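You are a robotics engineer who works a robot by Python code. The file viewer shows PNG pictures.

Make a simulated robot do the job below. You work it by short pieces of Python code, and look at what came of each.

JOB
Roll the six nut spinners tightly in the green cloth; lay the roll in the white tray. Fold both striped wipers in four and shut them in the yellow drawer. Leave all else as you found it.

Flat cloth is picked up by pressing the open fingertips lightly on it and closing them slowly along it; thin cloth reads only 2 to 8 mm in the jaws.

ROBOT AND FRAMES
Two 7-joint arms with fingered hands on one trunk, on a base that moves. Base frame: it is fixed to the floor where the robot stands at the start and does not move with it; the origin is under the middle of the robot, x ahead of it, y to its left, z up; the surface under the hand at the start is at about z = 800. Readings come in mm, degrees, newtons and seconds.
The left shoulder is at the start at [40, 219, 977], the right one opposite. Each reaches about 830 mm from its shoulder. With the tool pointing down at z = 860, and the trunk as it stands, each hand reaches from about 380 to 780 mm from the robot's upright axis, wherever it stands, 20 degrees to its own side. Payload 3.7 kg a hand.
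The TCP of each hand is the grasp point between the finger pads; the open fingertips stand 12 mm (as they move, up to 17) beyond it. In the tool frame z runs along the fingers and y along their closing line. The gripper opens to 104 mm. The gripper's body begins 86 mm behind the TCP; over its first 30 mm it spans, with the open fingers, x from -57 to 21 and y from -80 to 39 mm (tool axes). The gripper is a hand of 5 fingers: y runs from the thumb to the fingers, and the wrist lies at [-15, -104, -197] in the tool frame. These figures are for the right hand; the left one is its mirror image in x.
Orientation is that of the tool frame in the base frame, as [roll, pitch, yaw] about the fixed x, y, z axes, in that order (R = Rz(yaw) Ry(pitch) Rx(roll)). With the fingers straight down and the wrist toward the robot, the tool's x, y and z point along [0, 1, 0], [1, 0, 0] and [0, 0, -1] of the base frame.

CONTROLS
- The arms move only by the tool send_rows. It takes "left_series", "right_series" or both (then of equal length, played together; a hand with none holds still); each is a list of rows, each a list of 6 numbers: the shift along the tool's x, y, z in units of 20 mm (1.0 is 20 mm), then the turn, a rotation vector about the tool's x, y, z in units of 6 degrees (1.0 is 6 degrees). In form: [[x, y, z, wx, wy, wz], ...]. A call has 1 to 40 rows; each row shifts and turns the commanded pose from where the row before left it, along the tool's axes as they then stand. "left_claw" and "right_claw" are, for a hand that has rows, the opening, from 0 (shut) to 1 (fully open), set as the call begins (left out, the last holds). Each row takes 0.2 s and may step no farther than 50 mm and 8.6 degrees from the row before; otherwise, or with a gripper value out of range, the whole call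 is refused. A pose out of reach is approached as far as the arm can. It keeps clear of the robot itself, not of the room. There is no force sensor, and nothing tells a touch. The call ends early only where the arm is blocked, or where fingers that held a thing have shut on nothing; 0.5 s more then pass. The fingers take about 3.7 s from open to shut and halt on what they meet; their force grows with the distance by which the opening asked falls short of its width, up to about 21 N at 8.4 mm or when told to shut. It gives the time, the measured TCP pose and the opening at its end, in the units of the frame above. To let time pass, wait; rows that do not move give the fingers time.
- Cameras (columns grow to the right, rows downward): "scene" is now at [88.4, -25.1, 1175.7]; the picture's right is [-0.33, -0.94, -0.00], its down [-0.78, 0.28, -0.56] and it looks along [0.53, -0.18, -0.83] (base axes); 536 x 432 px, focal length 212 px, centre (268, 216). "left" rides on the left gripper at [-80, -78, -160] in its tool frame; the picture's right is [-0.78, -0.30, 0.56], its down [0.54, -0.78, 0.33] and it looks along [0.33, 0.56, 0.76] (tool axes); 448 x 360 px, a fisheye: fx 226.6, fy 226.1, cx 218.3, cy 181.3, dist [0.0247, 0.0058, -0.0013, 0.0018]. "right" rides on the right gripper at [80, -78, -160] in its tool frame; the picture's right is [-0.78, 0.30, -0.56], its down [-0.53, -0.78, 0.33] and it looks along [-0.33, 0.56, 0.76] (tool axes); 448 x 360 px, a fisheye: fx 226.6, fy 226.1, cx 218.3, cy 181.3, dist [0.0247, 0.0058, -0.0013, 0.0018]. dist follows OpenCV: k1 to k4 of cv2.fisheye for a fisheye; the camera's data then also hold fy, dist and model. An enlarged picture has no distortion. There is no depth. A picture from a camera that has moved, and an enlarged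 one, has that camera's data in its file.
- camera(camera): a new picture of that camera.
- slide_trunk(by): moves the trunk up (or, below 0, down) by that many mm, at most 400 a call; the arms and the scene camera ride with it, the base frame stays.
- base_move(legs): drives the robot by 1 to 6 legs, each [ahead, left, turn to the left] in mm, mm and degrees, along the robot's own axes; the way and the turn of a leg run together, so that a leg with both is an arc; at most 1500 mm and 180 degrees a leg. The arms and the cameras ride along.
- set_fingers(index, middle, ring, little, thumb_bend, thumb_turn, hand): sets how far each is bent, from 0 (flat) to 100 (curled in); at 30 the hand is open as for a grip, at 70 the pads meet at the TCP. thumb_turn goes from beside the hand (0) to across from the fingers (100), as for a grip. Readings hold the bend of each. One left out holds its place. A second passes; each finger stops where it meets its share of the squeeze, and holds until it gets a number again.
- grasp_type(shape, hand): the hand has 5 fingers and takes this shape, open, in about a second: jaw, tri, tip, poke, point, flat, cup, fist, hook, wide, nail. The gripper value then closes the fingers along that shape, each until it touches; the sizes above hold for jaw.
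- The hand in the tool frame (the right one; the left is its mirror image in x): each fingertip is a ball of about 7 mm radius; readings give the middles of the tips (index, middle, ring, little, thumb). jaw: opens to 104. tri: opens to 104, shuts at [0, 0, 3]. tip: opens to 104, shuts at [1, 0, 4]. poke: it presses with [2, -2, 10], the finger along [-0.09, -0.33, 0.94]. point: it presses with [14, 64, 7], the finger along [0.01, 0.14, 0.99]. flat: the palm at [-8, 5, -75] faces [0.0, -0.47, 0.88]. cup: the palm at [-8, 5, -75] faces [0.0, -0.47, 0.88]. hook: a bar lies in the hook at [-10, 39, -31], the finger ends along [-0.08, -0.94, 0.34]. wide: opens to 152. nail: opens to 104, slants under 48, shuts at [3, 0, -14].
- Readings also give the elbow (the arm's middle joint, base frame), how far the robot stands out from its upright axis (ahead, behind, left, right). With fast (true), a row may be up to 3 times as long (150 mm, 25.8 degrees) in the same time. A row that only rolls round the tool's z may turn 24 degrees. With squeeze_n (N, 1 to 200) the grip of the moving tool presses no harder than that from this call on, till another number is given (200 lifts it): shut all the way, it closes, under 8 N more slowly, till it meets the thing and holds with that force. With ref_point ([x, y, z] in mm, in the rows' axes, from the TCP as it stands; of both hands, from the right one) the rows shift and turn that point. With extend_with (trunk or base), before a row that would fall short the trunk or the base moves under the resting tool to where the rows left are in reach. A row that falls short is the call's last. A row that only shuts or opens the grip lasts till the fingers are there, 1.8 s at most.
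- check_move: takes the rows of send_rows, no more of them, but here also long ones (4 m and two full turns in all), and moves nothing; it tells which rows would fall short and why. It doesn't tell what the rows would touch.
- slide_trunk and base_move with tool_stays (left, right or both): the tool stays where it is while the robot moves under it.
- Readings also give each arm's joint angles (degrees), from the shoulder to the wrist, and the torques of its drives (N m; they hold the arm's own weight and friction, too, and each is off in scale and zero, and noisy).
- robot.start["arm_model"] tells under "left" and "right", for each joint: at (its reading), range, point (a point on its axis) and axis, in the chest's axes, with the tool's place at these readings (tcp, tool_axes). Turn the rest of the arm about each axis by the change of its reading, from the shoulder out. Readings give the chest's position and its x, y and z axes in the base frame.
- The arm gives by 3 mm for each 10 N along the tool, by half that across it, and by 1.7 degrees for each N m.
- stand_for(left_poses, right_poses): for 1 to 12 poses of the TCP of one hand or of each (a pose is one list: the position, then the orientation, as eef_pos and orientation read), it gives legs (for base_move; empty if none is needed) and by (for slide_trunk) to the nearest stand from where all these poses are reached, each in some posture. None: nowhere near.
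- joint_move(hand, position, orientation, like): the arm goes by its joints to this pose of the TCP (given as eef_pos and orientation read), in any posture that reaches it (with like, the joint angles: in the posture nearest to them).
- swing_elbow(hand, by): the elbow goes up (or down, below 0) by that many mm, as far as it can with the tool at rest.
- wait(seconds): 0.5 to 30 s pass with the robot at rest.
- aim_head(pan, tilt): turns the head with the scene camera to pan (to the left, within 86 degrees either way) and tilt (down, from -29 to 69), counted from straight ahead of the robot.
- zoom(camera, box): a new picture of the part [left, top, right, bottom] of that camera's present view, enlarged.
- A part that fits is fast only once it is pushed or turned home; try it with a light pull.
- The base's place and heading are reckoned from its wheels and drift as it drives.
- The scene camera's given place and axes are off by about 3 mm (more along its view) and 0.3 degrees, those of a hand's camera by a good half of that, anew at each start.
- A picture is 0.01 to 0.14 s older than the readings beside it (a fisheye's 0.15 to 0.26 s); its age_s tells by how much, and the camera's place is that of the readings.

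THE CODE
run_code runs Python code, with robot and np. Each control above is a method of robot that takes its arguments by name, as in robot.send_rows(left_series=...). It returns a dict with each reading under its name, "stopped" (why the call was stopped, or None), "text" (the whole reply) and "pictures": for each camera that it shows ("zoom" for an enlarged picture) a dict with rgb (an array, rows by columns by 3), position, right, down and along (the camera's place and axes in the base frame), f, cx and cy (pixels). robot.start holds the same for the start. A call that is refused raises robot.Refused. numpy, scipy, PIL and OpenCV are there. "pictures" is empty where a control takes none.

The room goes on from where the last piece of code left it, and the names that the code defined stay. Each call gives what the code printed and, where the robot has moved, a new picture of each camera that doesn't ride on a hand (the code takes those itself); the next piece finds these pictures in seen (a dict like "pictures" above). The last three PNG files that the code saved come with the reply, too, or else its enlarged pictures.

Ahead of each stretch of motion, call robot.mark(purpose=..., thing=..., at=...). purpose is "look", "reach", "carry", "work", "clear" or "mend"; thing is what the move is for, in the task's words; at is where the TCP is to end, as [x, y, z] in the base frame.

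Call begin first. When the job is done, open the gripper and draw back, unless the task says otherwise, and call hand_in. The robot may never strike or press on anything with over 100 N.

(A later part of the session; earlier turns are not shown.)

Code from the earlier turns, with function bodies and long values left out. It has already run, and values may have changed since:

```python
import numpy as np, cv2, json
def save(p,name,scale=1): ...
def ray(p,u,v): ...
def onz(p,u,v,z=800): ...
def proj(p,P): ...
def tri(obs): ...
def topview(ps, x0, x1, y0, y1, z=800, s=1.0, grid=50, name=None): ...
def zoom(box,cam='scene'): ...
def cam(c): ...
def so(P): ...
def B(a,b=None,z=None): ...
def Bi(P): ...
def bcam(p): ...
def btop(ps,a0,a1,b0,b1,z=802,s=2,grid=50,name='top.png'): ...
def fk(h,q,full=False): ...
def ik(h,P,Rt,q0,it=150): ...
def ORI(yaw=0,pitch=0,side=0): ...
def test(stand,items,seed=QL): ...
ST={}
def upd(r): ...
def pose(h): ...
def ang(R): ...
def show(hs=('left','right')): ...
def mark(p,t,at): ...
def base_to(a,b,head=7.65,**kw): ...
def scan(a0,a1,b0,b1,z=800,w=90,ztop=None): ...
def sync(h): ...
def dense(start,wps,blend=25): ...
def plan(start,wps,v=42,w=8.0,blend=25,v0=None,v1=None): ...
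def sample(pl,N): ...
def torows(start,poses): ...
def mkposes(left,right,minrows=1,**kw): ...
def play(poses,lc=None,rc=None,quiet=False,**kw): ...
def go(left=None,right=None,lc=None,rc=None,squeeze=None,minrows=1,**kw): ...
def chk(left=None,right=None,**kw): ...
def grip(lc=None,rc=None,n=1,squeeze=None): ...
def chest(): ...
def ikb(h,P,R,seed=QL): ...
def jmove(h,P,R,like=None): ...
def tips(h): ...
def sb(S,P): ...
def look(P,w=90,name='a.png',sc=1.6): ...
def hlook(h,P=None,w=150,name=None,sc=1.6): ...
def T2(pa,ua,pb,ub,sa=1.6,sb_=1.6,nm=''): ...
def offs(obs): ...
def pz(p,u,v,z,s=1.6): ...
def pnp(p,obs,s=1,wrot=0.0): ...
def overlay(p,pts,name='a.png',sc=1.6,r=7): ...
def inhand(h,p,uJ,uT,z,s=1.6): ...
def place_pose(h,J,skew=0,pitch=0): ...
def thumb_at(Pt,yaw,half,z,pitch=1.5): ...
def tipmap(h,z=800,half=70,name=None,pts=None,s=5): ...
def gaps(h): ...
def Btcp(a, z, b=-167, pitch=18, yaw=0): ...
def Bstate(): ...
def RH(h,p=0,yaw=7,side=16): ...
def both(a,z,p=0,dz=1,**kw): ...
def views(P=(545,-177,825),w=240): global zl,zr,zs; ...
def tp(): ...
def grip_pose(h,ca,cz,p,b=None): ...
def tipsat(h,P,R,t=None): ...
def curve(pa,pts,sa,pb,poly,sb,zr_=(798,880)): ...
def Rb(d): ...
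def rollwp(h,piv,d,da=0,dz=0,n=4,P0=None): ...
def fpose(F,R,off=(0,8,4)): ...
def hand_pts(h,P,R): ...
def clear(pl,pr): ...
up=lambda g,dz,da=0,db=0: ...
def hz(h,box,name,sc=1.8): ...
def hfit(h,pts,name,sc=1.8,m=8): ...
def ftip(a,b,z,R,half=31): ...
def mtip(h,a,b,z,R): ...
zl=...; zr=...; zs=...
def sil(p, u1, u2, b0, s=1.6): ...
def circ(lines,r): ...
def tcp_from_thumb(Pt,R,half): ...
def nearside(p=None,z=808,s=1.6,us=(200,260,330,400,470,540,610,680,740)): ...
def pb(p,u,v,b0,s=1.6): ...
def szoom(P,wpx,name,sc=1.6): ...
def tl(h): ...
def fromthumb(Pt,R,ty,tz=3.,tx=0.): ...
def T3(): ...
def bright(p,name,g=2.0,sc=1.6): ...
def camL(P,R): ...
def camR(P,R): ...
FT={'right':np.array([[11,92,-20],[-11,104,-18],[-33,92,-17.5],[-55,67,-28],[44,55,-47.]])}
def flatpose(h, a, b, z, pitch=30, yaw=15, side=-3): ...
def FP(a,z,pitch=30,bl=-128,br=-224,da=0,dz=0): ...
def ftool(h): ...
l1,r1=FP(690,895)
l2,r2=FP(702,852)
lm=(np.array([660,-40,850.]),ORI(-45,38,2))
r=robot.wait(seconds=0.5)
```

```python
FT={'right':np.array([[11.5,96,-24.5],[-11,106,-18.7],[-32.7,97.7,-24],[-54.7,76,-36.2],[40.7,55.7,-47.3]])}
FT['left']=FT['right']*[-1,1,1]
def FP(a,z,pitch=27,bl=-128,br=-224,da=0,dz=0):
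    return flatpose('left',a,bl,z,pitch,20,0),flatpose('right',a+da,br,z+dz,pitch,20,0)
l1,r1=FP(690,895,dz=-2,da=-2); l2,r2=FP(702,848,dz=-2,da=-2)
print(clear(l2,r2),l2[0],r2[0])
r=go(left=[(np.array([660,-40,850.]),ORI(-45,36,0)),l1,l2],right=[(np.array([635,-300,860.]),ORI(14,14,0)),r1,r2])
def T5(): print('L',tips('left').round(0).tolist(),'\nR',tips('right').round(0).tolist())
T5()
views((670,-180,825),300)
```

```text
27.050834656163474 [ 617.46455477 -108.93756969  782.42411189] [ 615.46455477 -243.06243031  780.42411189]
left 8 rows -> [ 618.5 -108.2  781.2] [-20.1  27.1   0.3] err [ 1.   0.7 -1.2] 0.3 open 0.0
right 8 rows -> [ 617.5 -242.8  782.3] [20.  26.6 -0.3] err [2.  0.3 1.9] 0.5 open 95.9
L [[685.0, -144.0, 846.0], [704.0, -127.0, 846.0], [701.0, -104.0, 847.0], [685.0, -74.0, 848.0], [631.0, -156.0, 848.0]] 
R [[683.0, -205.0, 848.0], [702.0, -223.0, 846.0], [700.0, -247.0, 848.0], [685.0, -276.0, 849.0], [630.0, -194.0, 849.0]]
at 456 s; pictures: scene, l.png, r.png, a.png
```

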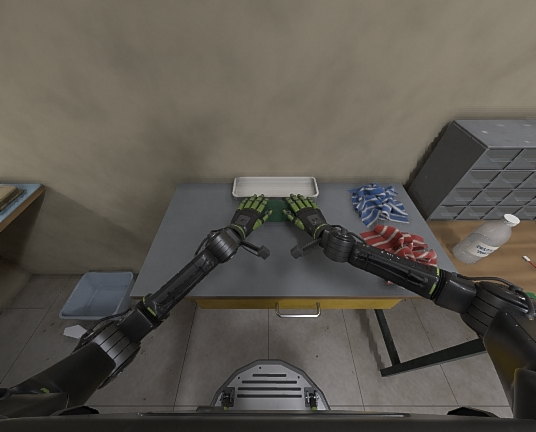

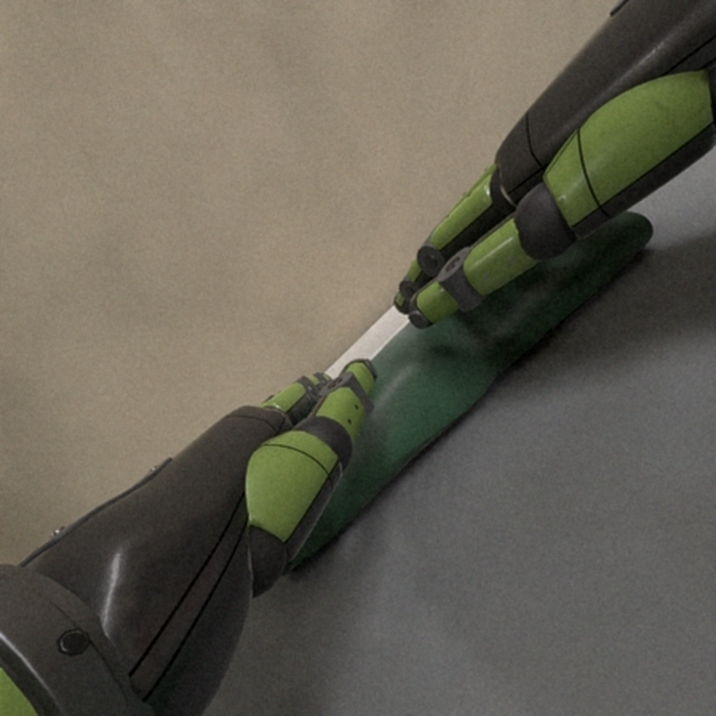

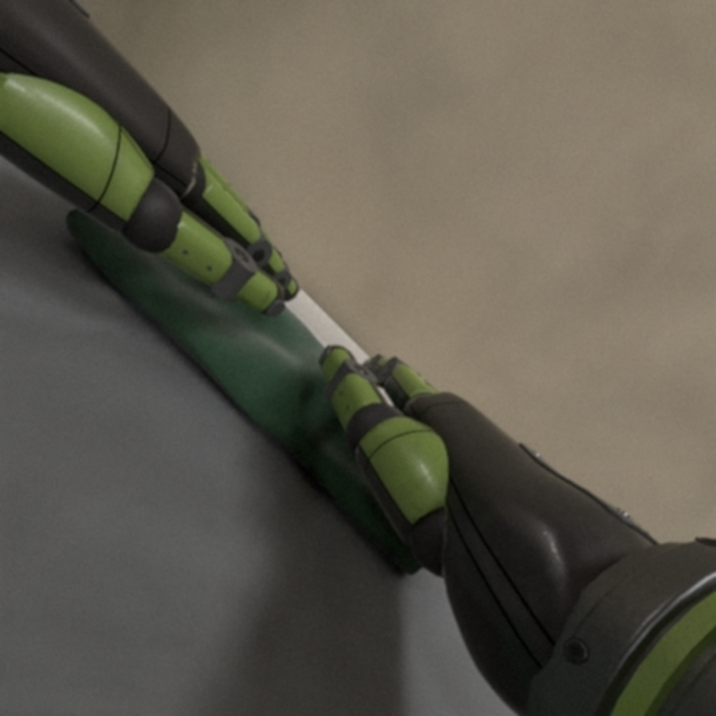

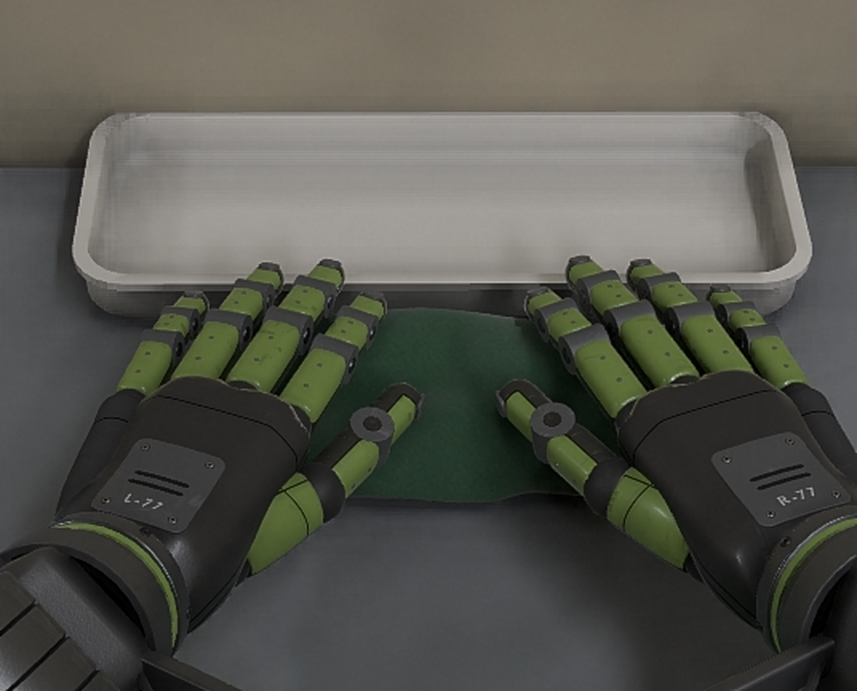

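```python
l3,r3=FP(701,832,dz=-2,da=-1)
r=go(left=[l3],right=[r3],minrows=3); T5(); print(ST['left_bend'],ST['right_bend'])
l3,r3=FP(701,826,dz=-2,da=-1)
r=go(left=[l3],right=[r3],minrows=2); T5(); print(ST['left_bend'],ST['right_bend'])
views((660,-180,815),260); bright(zl,'l.png',1.8); bright(zr,'r.png',1.9)
```

```text
left 3 rows -> [ 617.1 -108.7  766.7] [-20.1  27.3   0.2] err [0.7 0.2 0.3] 0.4 open 0.0
right 3 rows -> [ 618.3 -242.9  768.1] [20.1 26.9 -0.4] err [2.8 0.2 3.7] 0.4 open 95.9
L [[683.0, -145.0, 834.0], [702.0, -128.0, 832.0], [700.0, -104.0, 833.0], [683.0, -75.0, 834.0], [629.0, -156.0, 834.0]] 
R [[684.0, -206.0, 835.0], [702.0, -223.0, 833.0], [701.0, -247.0, 834.0], [685.0, -277.0, 836.0], [631.0, -194.0, 835.0]]
[0.0, 0.0, 0.0, 0.0, 71.0, 0.0] [0.0, 0.0, 0.0, 0.0, 70.0, 0.0]
left 2 rows -> [ 617.7 -108.1  761.6] [-19.7  27.5  -0.2] err [1.2 0.8 1.2] 0.6 open 0.0
right 2 rows -> [ 619.2 -241.6  766.9] [20.4 27.8 -0.7] err [3.7 1.5 8.5] 1.0 open 0.0
L [[683.0, -145.0, 831.0], [703.0, -126.0, 827.0], [700.0, -103.0, 828.0], [683.0, -74.0, 828.0], [630.0, -155.0, 829.0]] 
R [[685.0, -204.0, 836.0], [702.0, -222.0, 833.0], [700.0, -246.0, 834.0], [685.0, -275.0, 837.0], [630.0, -193.0, 834.0]]
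[0.0, 0.0, 0.0, 0.0, 71.0, 0.0] [0.0, 0.0, 0.0, 0.0, 70.0, 0.0]
at 459 s; pictures: scene, a.png, l.png, r.png
```

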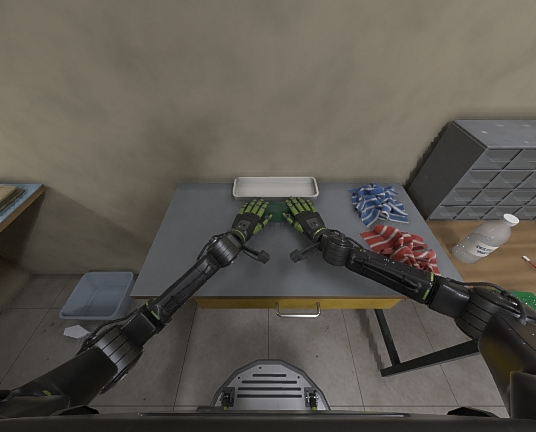

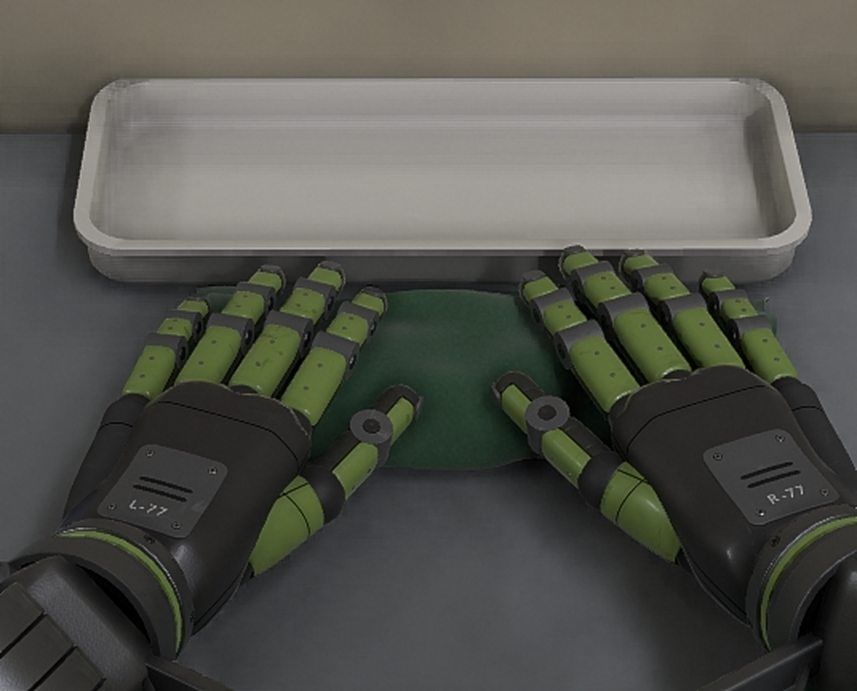

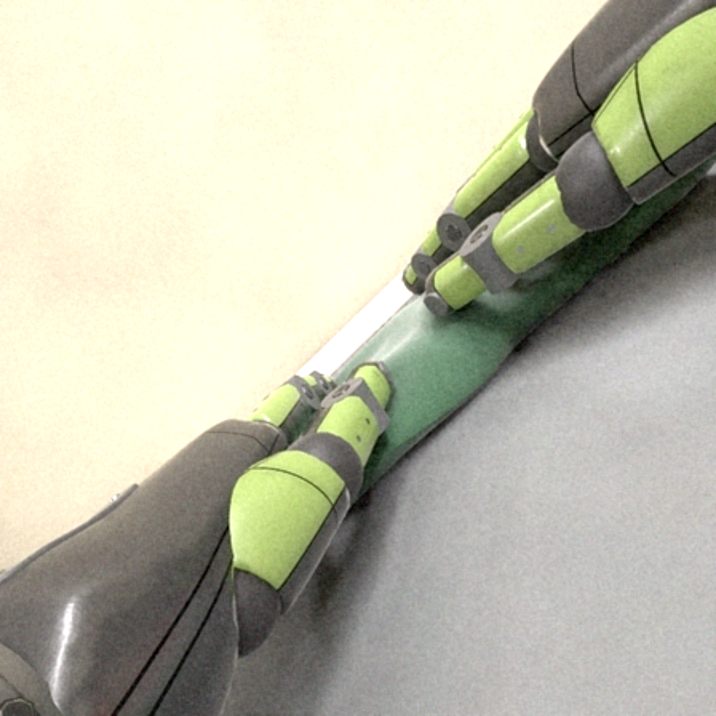

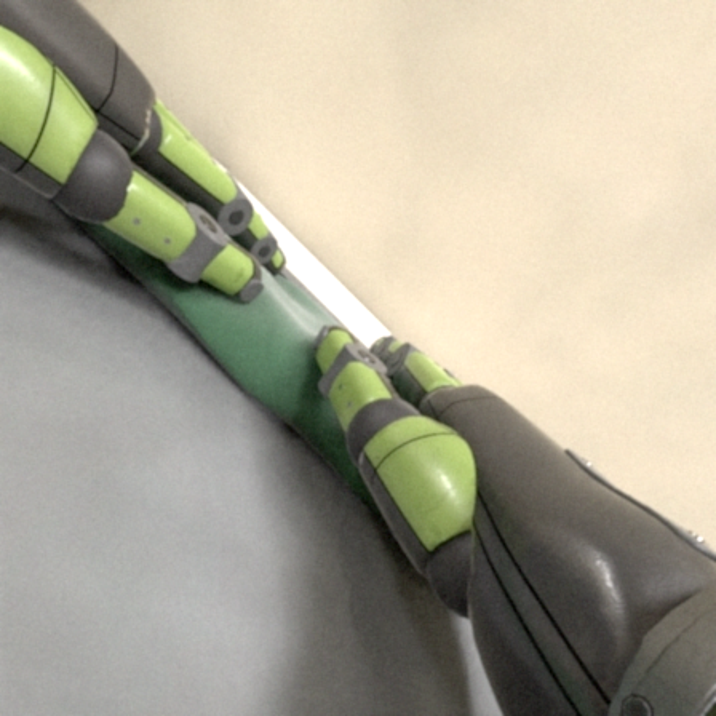

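```python
mark('work','green cloth roll (roll toward me)',FP(661,826)[0][0])
l3,r3=FP(699,826,dz=2,da=-1); l4,r4=FP(661,826,dz=2,da=-1)
r=go(left=[l3,l4],right=[r3,r4],minrows=8); T5()
views((640,-180,815),280); bright(zl,'l.png',1.8); bright(zr,'r.png',1.9)
```

```text
left 8 rows -> [ 576.8 -107.7  759.2] [-19.8  27.1  -0.1] err [ 0.3  1.2 -1.2] 0.2 open 95.9
right 8 rows -> [ 577.2 -242.6  764.7] [20.  26.8 -0.3] err [1.8 0.5 2.3] 0.4 open 0.0
L [[642.0, -144.0, 825.0], [662.0, -126.0, 824.0], [660.0, -103.0, 825.0], [643.0, -73.0, 826.0], [589.0, -155.0, 827.0]] 
R [[645.0, -205.0, 832.0], [662.0, -224.0, 830.0], [660.0, -247.0, 830.0], [645.0, -276.0, 832.0], [590.0, -194.0, 832.0]]
at 461 s; pictures: scene, a.png, l.png, r.png
```

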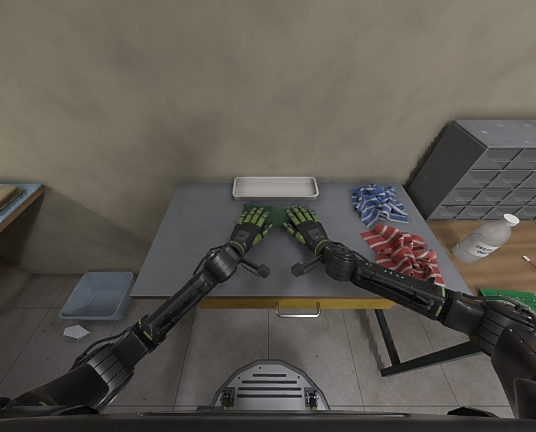

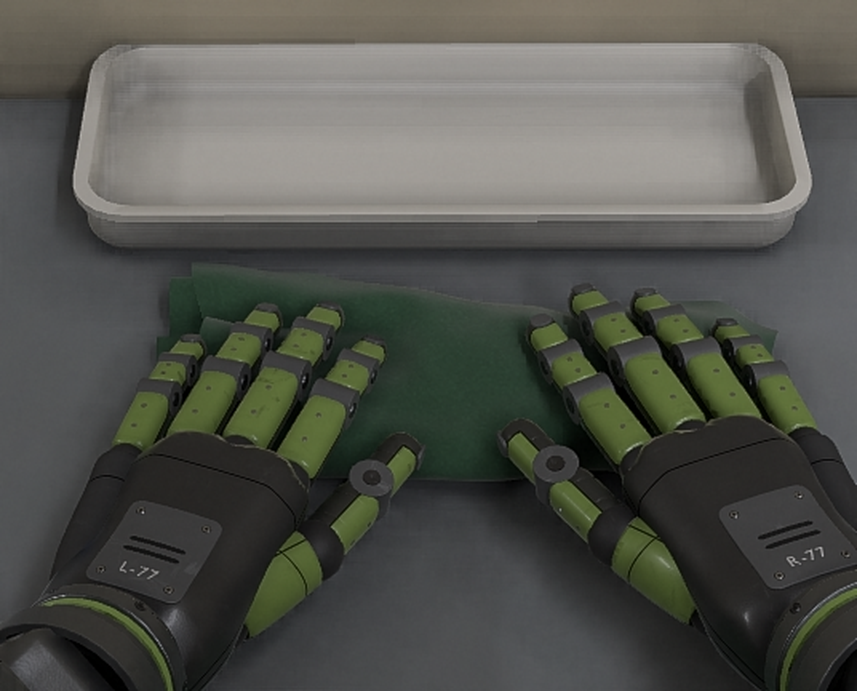

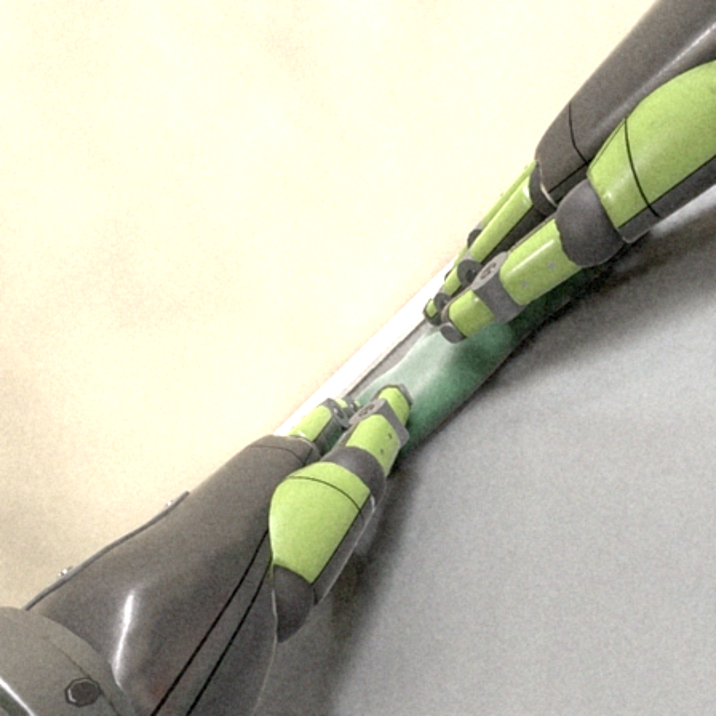

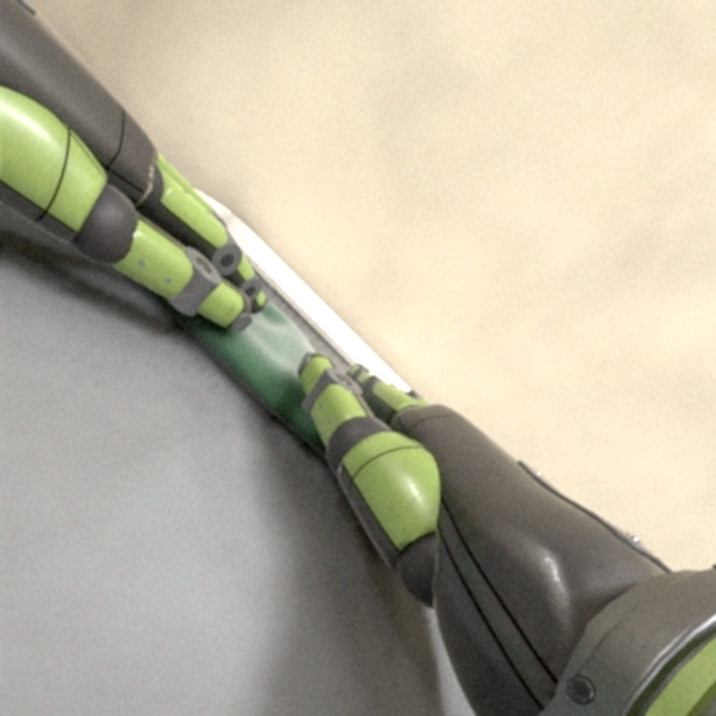

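```python
print('bight',pz(zs,180,278,808).round(0),'corner',pz(zs,158,340,818).round(0),'tail edge',pz(zs,195,264,815).round(0),pz(zs,480,305,820).round(0),pz(zs,775,332,825).round(0),'near',pz(zs,470,482,808).round(0))
l4,r4=FP(660,822.5,dz=1,da=-1)
r=go(left=[l4],right=[r4],minrows=2); T5()
pS=look((660,-75,815),45,'a.png'); bright(pS,'a.png',1.8)
```

```text
bight [705. -64. 808.] corner [659. -59. 818.] tail edge [706. -71. 815.] [ 677. -190.  820.] [ 657. -308.  825.] near [ 593. -184.  808.]
left 2 rows -> [ 577.  -108.6  757.8] [-19.7  27.5  -0.2] err [1.5 0.4 0.9] 0.6 open 0.0
right 2 rows -> [ 577.5 -243.4  760.4] [20.  27.1 -0.6] err [ 3.1 -0.4  2.5] 0.6 open 95.9
L [[643.0, -145.0, 825.0], [661.0, -127.0, 824.0], [660.0, -103.0, 824.0], [644.0, -74.0, 826.0], [589.0, -156.0, 826.0]] 
R [[643.0, -207.0, 832.0], [663.0, -224.0, 827.0], [660.0, -249.0, 827.0], [644.0, -278.0, 828.0], [590.0, -195.0, 828.0]]
at 462 s; pictures: scene, a.png
```

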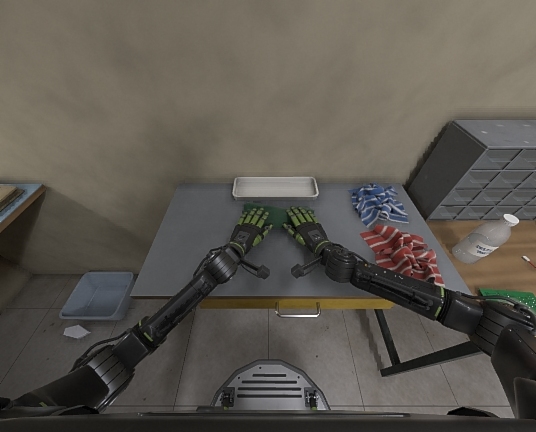

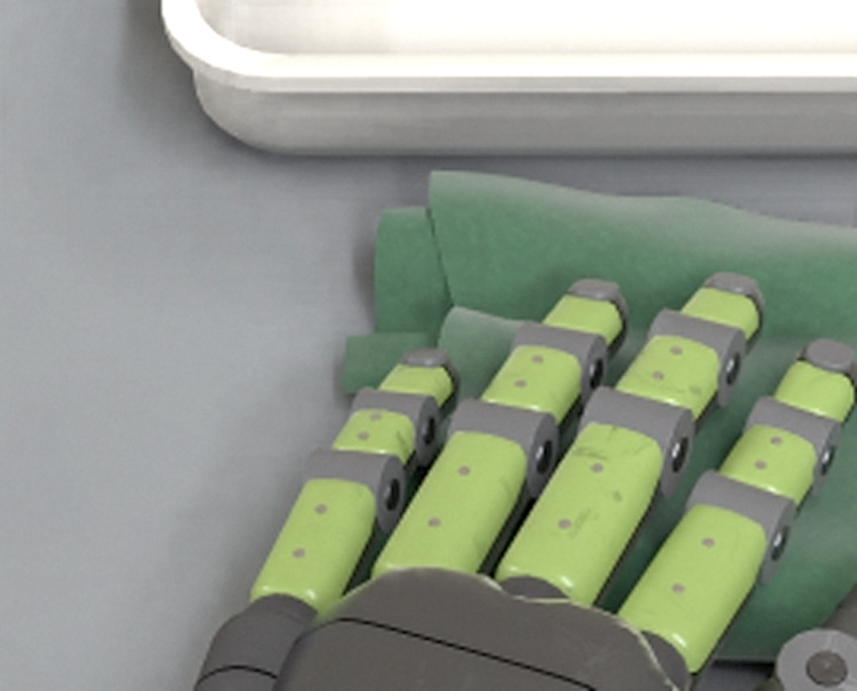

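```python
la,ra=FP(660,836,dz=1,da=-1); lb,rb=FP(700,836,dz=1,da=-1); lc_,rc_=FP(700,823,dz=1.5,da=-1)
r=go(left=[la,lb,lc_],right=[ra,rb,rc_],minrows=5,blend=8); T5()
ld,rd=FP(660,823,dz=1.5,da=-1)
r=go(left=[ld],right=[rd],minrows=7); T5()
views((620,-180,815),280); bright(zl,'l.png',1.8); bright(zr,'r.png',1.9)
```

```text
left 5 rows -> [ 616.2 -108.4  758.2] [-19.8  27.3  -0.2] err [0.7 0.5 0.8] 0.4 open 0.0
right 5 rows -> [ 616.1 -241.9  761.2] [20.1 27.  -0.2] err [1.6 1.2 2.3] 0.2 open 0.0
L [[682.0, -145.0, 826.0], [700.0, -127.0, 824.0], [699.0, -103.0, 824.0], [684.0, -74.0, 826.0], [630.0, -157.0, 827.0]] 
R [[682.0, -204.0, 827.0], [700.0, -222.0, 826.0], [698.0, -247.0, 826.0], [683.0, -276.0, 829.0], [629.0, -192.0, 830.0]]
left 7 rows -> [ 577.3 -108.8  758.5] [-19.7  27.6  -0.2] err [1.8 0.1 1.1] 0.7 open 0.0
right 7 rows -> [ 576.6 -242.7  760.1] [20.  26.9 -0.3] err [2.2 0.3 1.2] 0.4 open 0.0
L [[643.0, -145.0, 825.0], [661.0, -128.0, 824.0], [659.0, -104.0, 825.0], [644.0, -74.0, 827.0], [590.0, -157.0, 826.0]] 
R [[644.0, -206.0, 826.0], [661.0, -223.0, 825.0], [659.0, -248.0, 825.0], [643.0, -277.0, 828.0], [591.0, -194.0, 827.0]]
at 466 s; pictures: scene, a.png, l.png, r.png
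```

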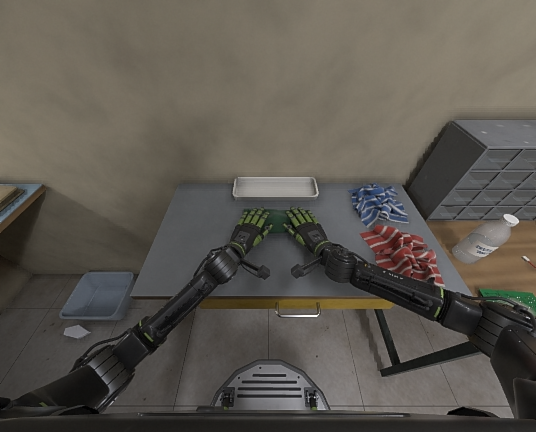

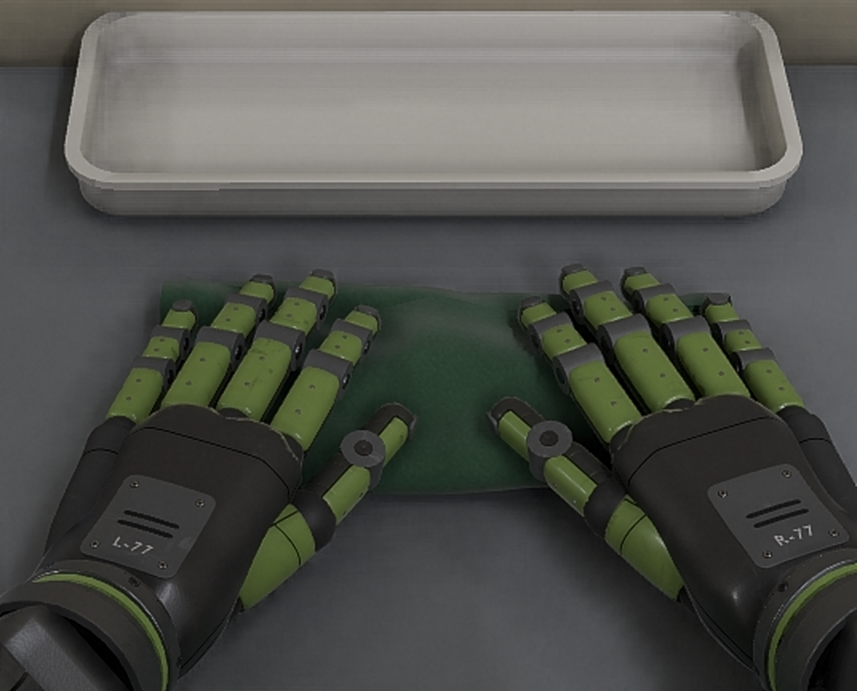

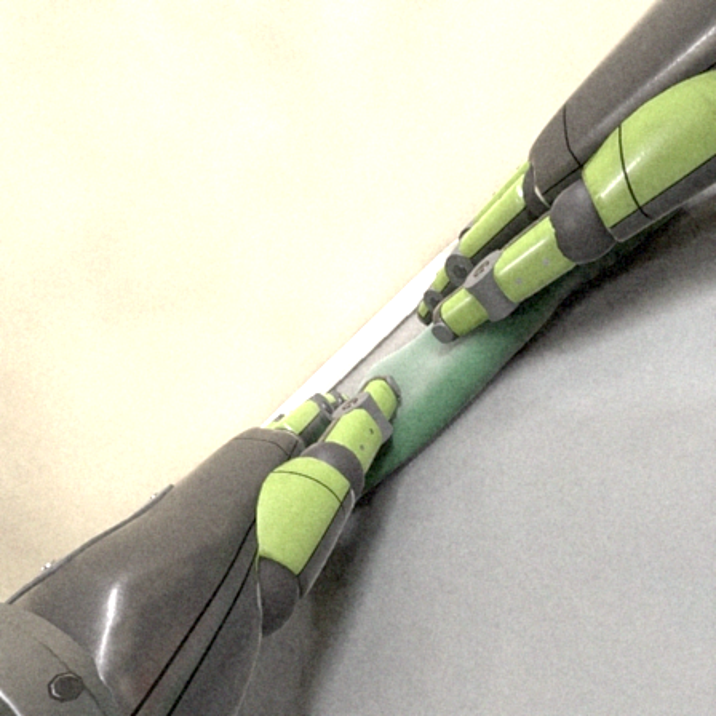

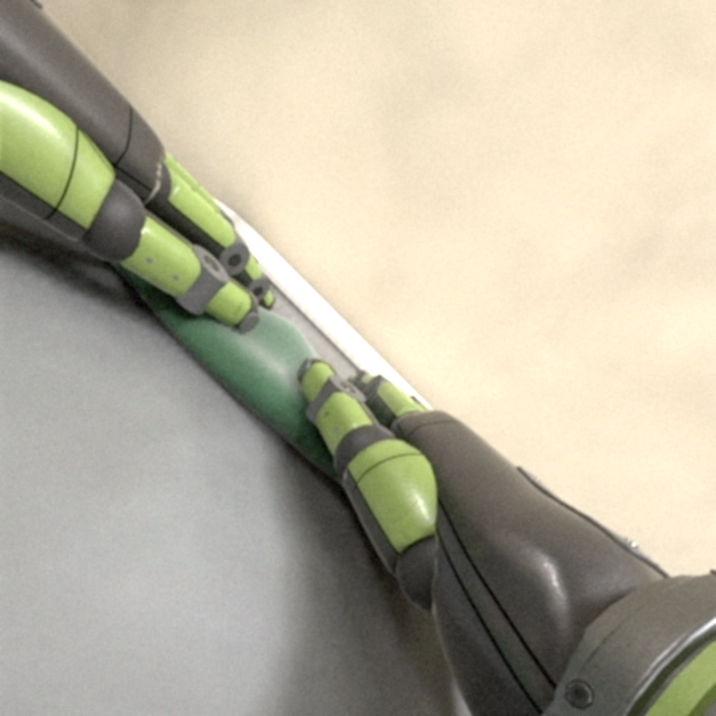

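```python
mark('look','green cloth roll',(640,-60,860))
la,ra=FP(660,850,dz=1,da=-1)
lb=flatpose('left',690,-45,900,20,20,0); rb=flatpose('right',690,-310,905,20,20,0)
r=go(left=[la,lb],right=[ra,rb],minrows=5); T5()
views((620,-180,815),280); bright(zl,'l.png',1.6); bright(zr,'r.png',1.8); bright(zs,'a.png',1.5)
```

```text
left 5 rows -> [599.2 -22.8 842. ] [-19.8  20.2  -0.2] err [ 0.6  0.7 -2.1] 0.3 open 0.0
right 5 rows -> [ 600.4 -330.5  850.3] [20.  19.9 -0.2] err [1.7 1.1 1.2] 0.2 open 95.9
L [[672.0, -62.0, 899.0], [690.0, -44.0, 896.0], [688.0, -19.0, 898.0], [674.0, 9.0, 903.0], [620.0, -72.0, 905.0]] 
R [[674.0, -291.0, 905.0], [692.0, -309.0, 904.0], [689.0, -333.0, 906.0], [674.0, -362.0, 911.0], [622.0, -279.0, 913.0]]
at 469 s; pictures: scene, l.png, r.png, a.png
```

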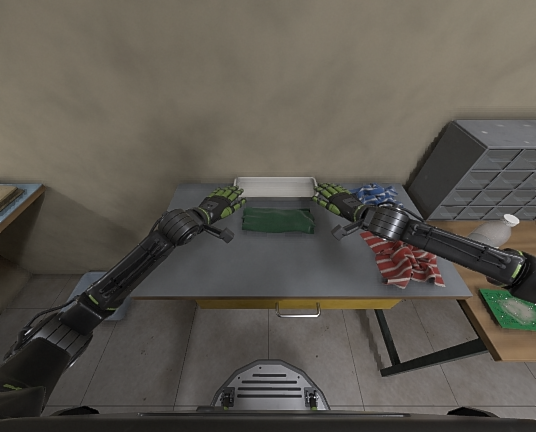

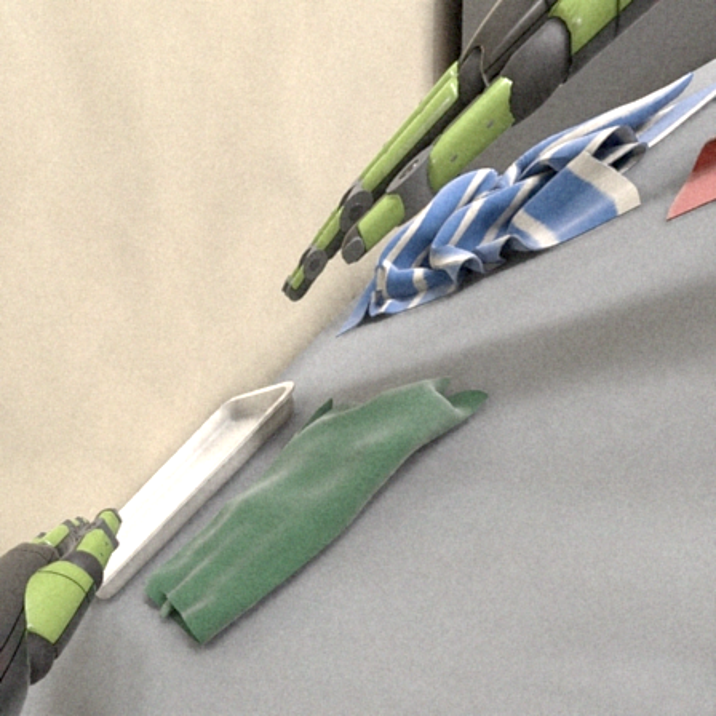

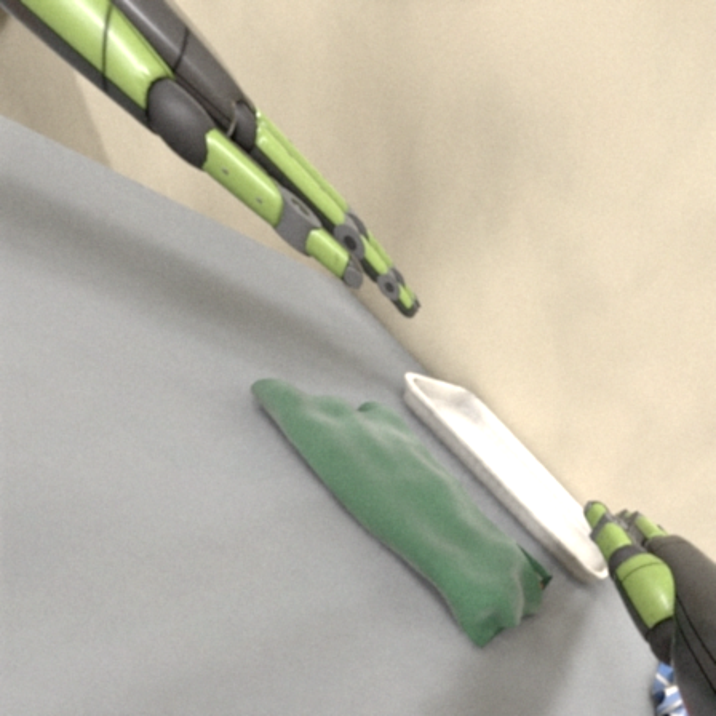

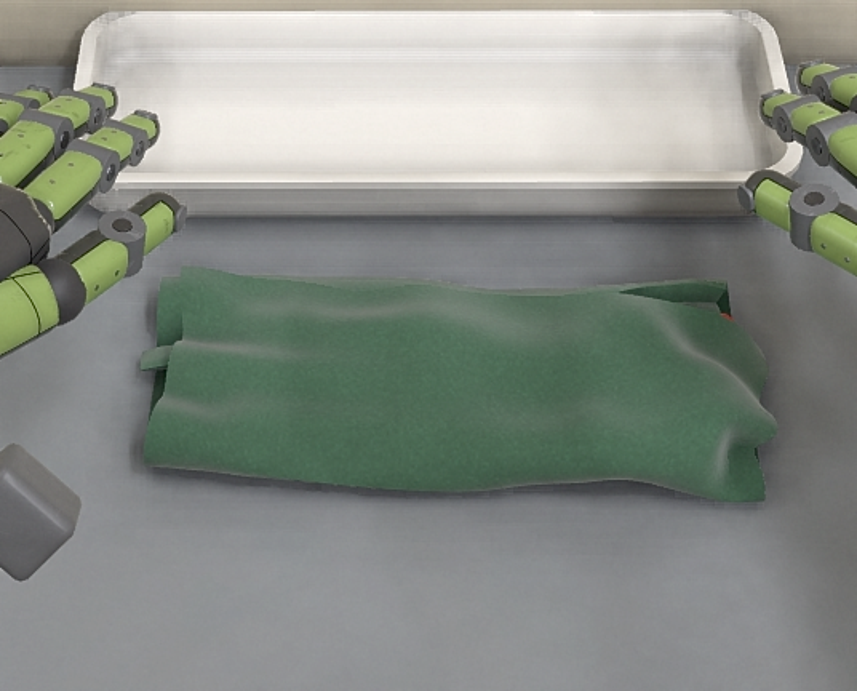

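```python
pS=look((630,-265,815),70,'a.png'); bright(pS,'a.png',1.7)
pR=hlook('right',(635,-275,815),130,'r.png'); bright(pR,'r.png',2.0)
pL=hlook('left',(635,-85,815),130,'l.png'); bright(pL,'l.png',1.7)
```

```text
at 469 s; pictures: a.png, r.png, l.png
```

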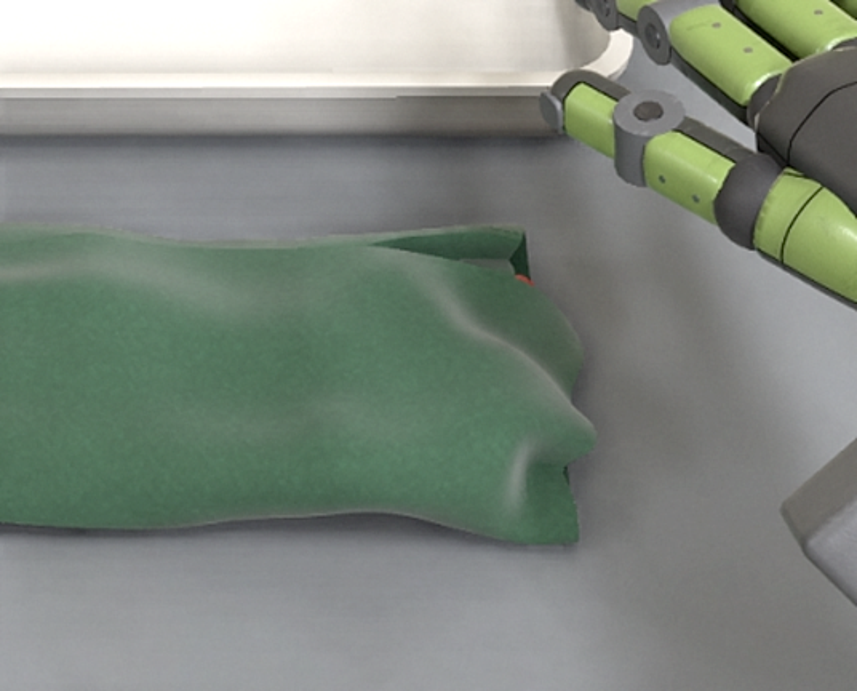

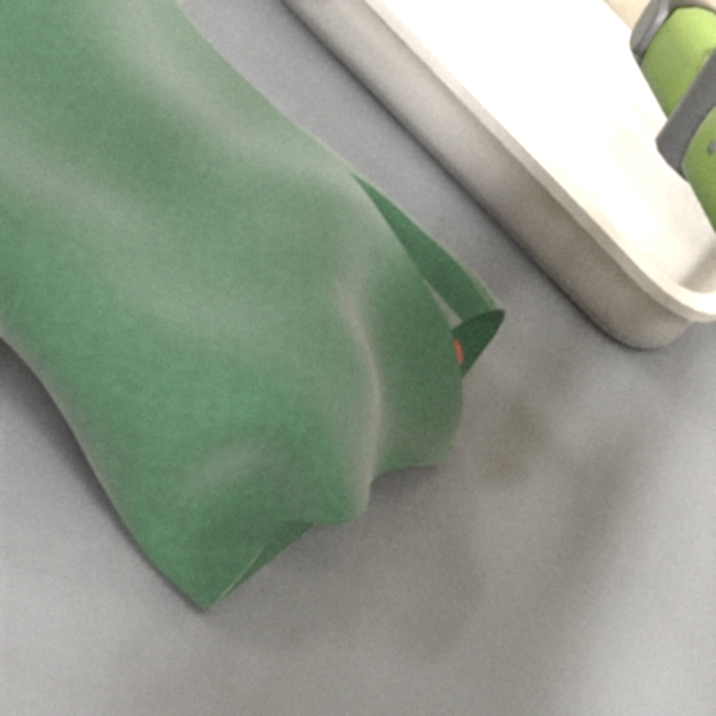

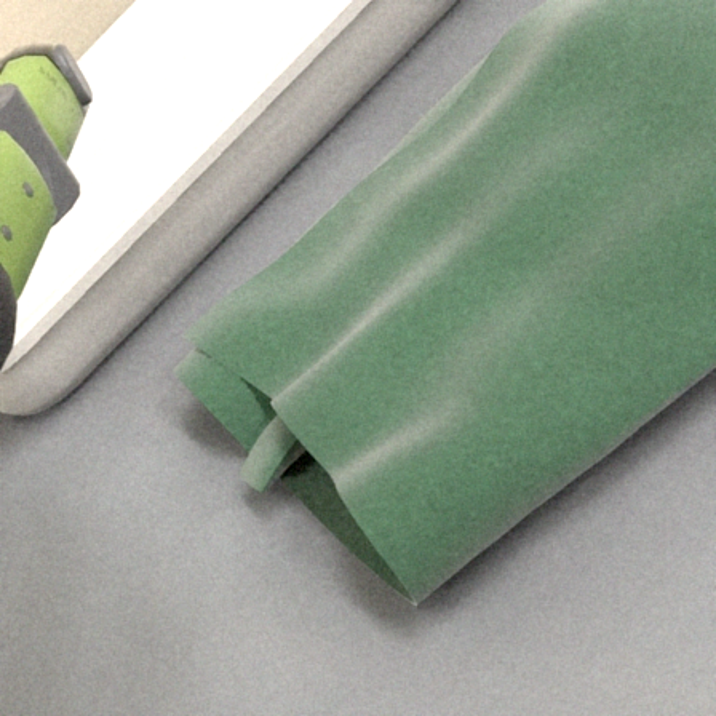

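```python
show()
views((625,-180,815),330)
```

```text
left [599.2 -22.8 842. ] [-19.8  20.2  -0.2] open 0.0 flat q [ 28.  34. -39. 110.  20. -56.  30.] elb [236. 239. 917.]
right [ 600.4 -330.5  850.3] [20.  19.9 -0.2] open 95.9 flat q [ 55.  56. -74. 110.  23. -40.  55.] elb [ 256. -619. 1041.]
t 468.6 base [  57.3 -149.5] 7.5 chest z 1146.8
at 469 s; pictures: l.png, r.png, a.png
```

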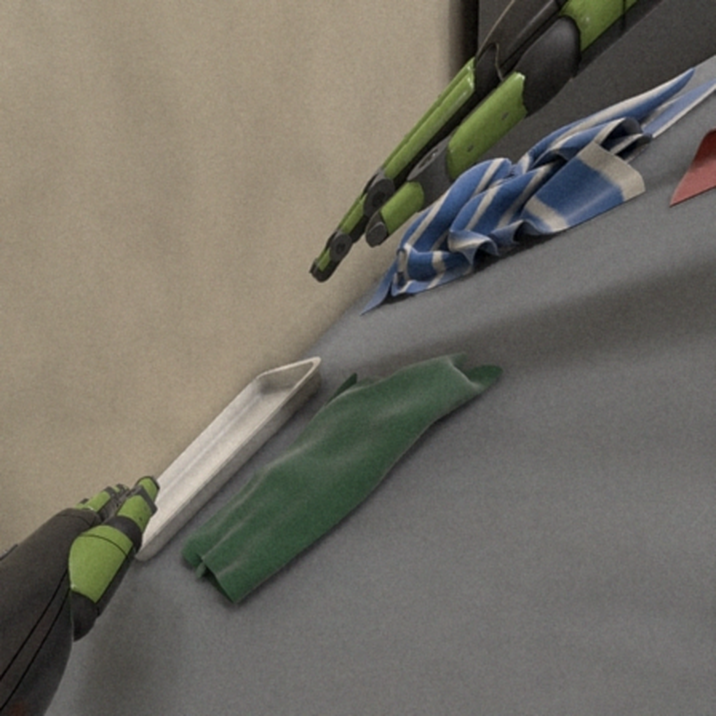

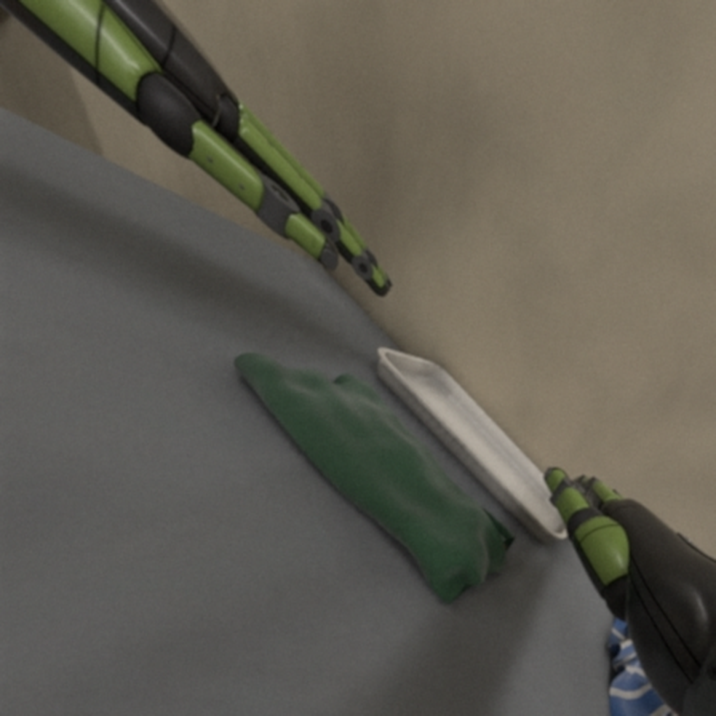

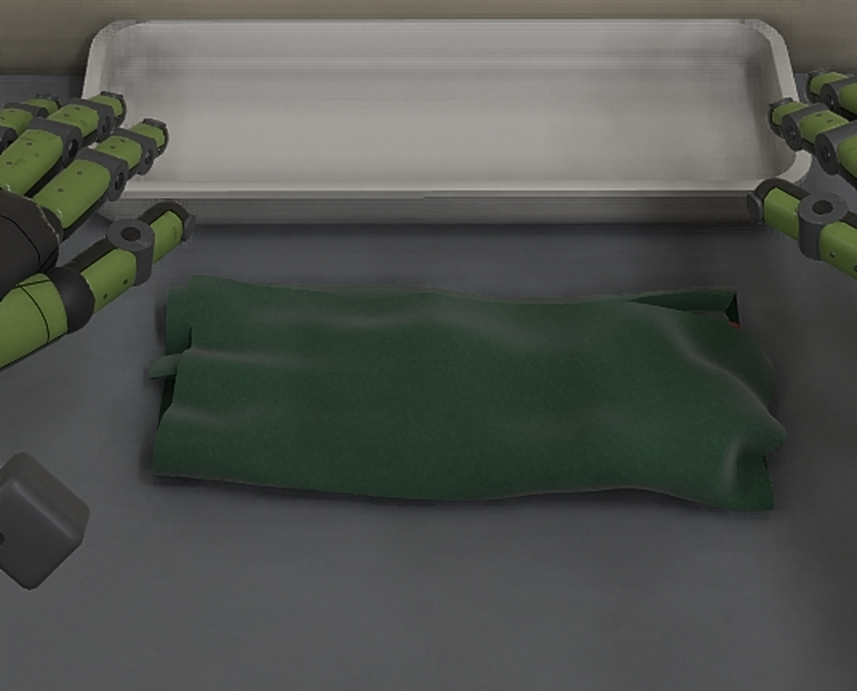

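```python
zl=hlook('left',P=(660,-100,818),w=80,name='l.png'); bright(zl,'l.png',1.6)
zr=hlook('right',P=(655,-265,818),w=80,name='r.png'); bright(zr,'r.png',1.8)
zs=look((640,-180,818),90); bright(zs,'a.png',1.6)
print(Bi(zl['position']),Bi(zr['position']),Bi(zs['position']))
```

```text
[452.21211365 -54.18130921 964.7       ] [ 453.19859126 -298.48701291  974.2       ] [ 156.04788302 -148.29314956 1356.3       ]
at 469 s; pictures: l.png, r.png, a.png
```

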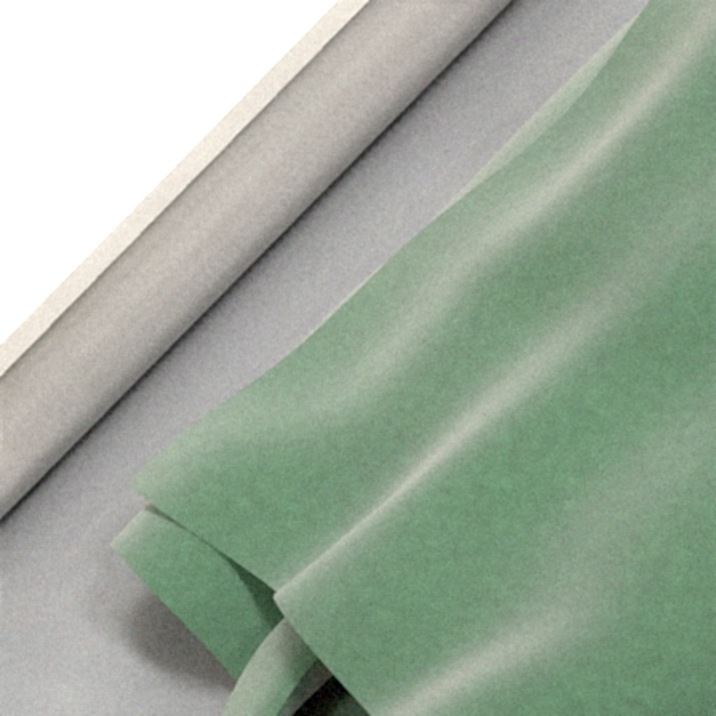

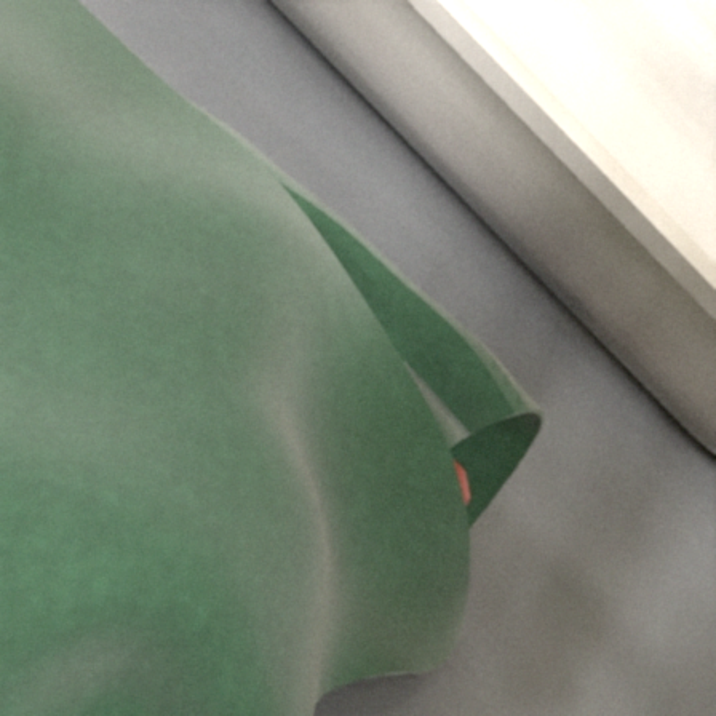

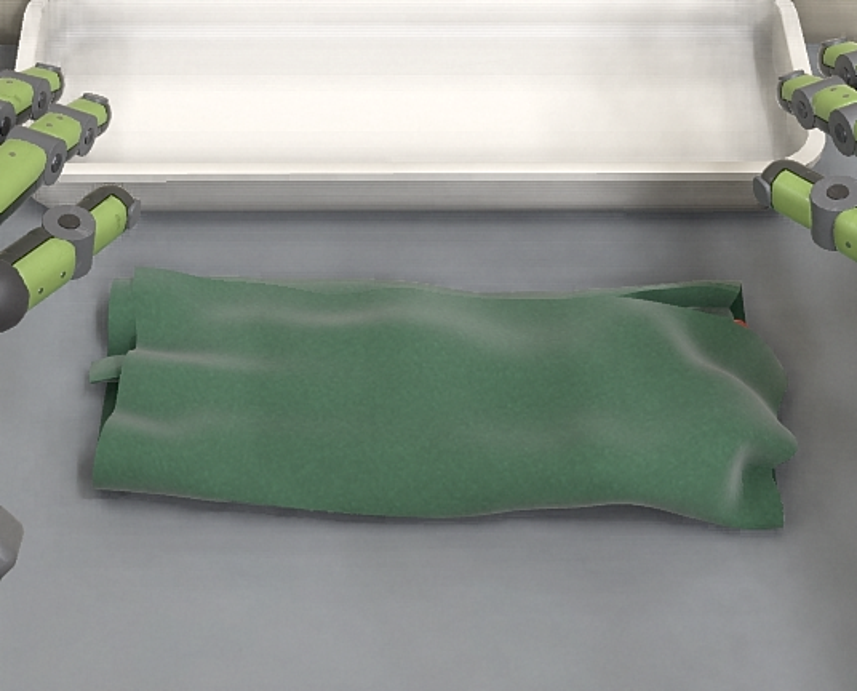

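```python
T2(zl,(131,488),zs,(137,267),nm='top left corner')
T2(zl,(276,597),zs,(127,351),nm='ridge at left edge')
T2(zl,(112,545),zs,(110,285),nm='bight left')
T2(zr,(284,184),zs,(620,296),nm='edge meets far flap')
T2(zr,(540,416),zs,(741,284),nm='far flap right top')
T2(zr,(462,480),zs,(741,324),nm='red end')
for uv in [(137,267),(200,277),(300,285),(400,287),(500,296),(620,296),(690,308),(735,322),(770,350),(785,385),(797,445),(783,528),(640,505),(440,518),(260,507),(94,488)]:
    print(uv,np.round(pz(zs,*uv,820)),np.round(pz(zs,*uv,805)))
btop(zs,540,740,-340,-30,z=820,s=3,grid=20,name='a.png')
```

```text
top left corner [687.2 -71.  812.7] [0.5 0.5]
ridge at left edge [640.6 -71.2 816.6] [1. 1.]
bight left [673.2 -62.4 817.4] [0.7 0.7]
edge meets far flap [ 644.3 -244.4  838.8] [2.8 2.8]
far flap right top [ 649.5 -286.7  838.8] [3.7 3.7]
red end [ 634.  -285.8  834.9] [3.3 3.3]
(137, 267) [681. -72. 820.] [695. -69. 805.]
(200, 277) [675. -95. 820.] [690. -94. 805.]
(300, 285) [ 671. -132.  820.] [ 686. -132.  805.]
(400, 287) [ 670. -169.  820.] [ 685. -170.  805.]
(500, 296) [ 666. -206.  820.] [ 680. -207.  805.]
(620, 296) [ 666. -250.  820.] [ 680. -252.  805.]
(690, 308) [ 660. -275.  820.] [ 674. -278.  805.]
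(735, 322) [ 653. -290.  820.] [ 667. -294.  805.]
(770, 350) [ 639. -301.  820.] [ 652. -305.  805.]
(785, 385) [ 622. -304.  820.] [ 635. -308.  805.]
(797, 445) [ 595. -304.  820.] [ 607. -308.  805.]
(783, 528) [ 560. -294.  820.] [ 571. -298.  805.]
(640, 505) [ 569. -247.  820.] [ 581. -250.  805.]
(440, 518) [ 564. -180.  820.] [ 575. -181.  805.]
(260, 507) [ 568. -120.  820.] [ 580. -120.  805.]
(94, 488) [576. -64. 820.] [588. -62. 805.]
at 469 s; pictures: a.png
```

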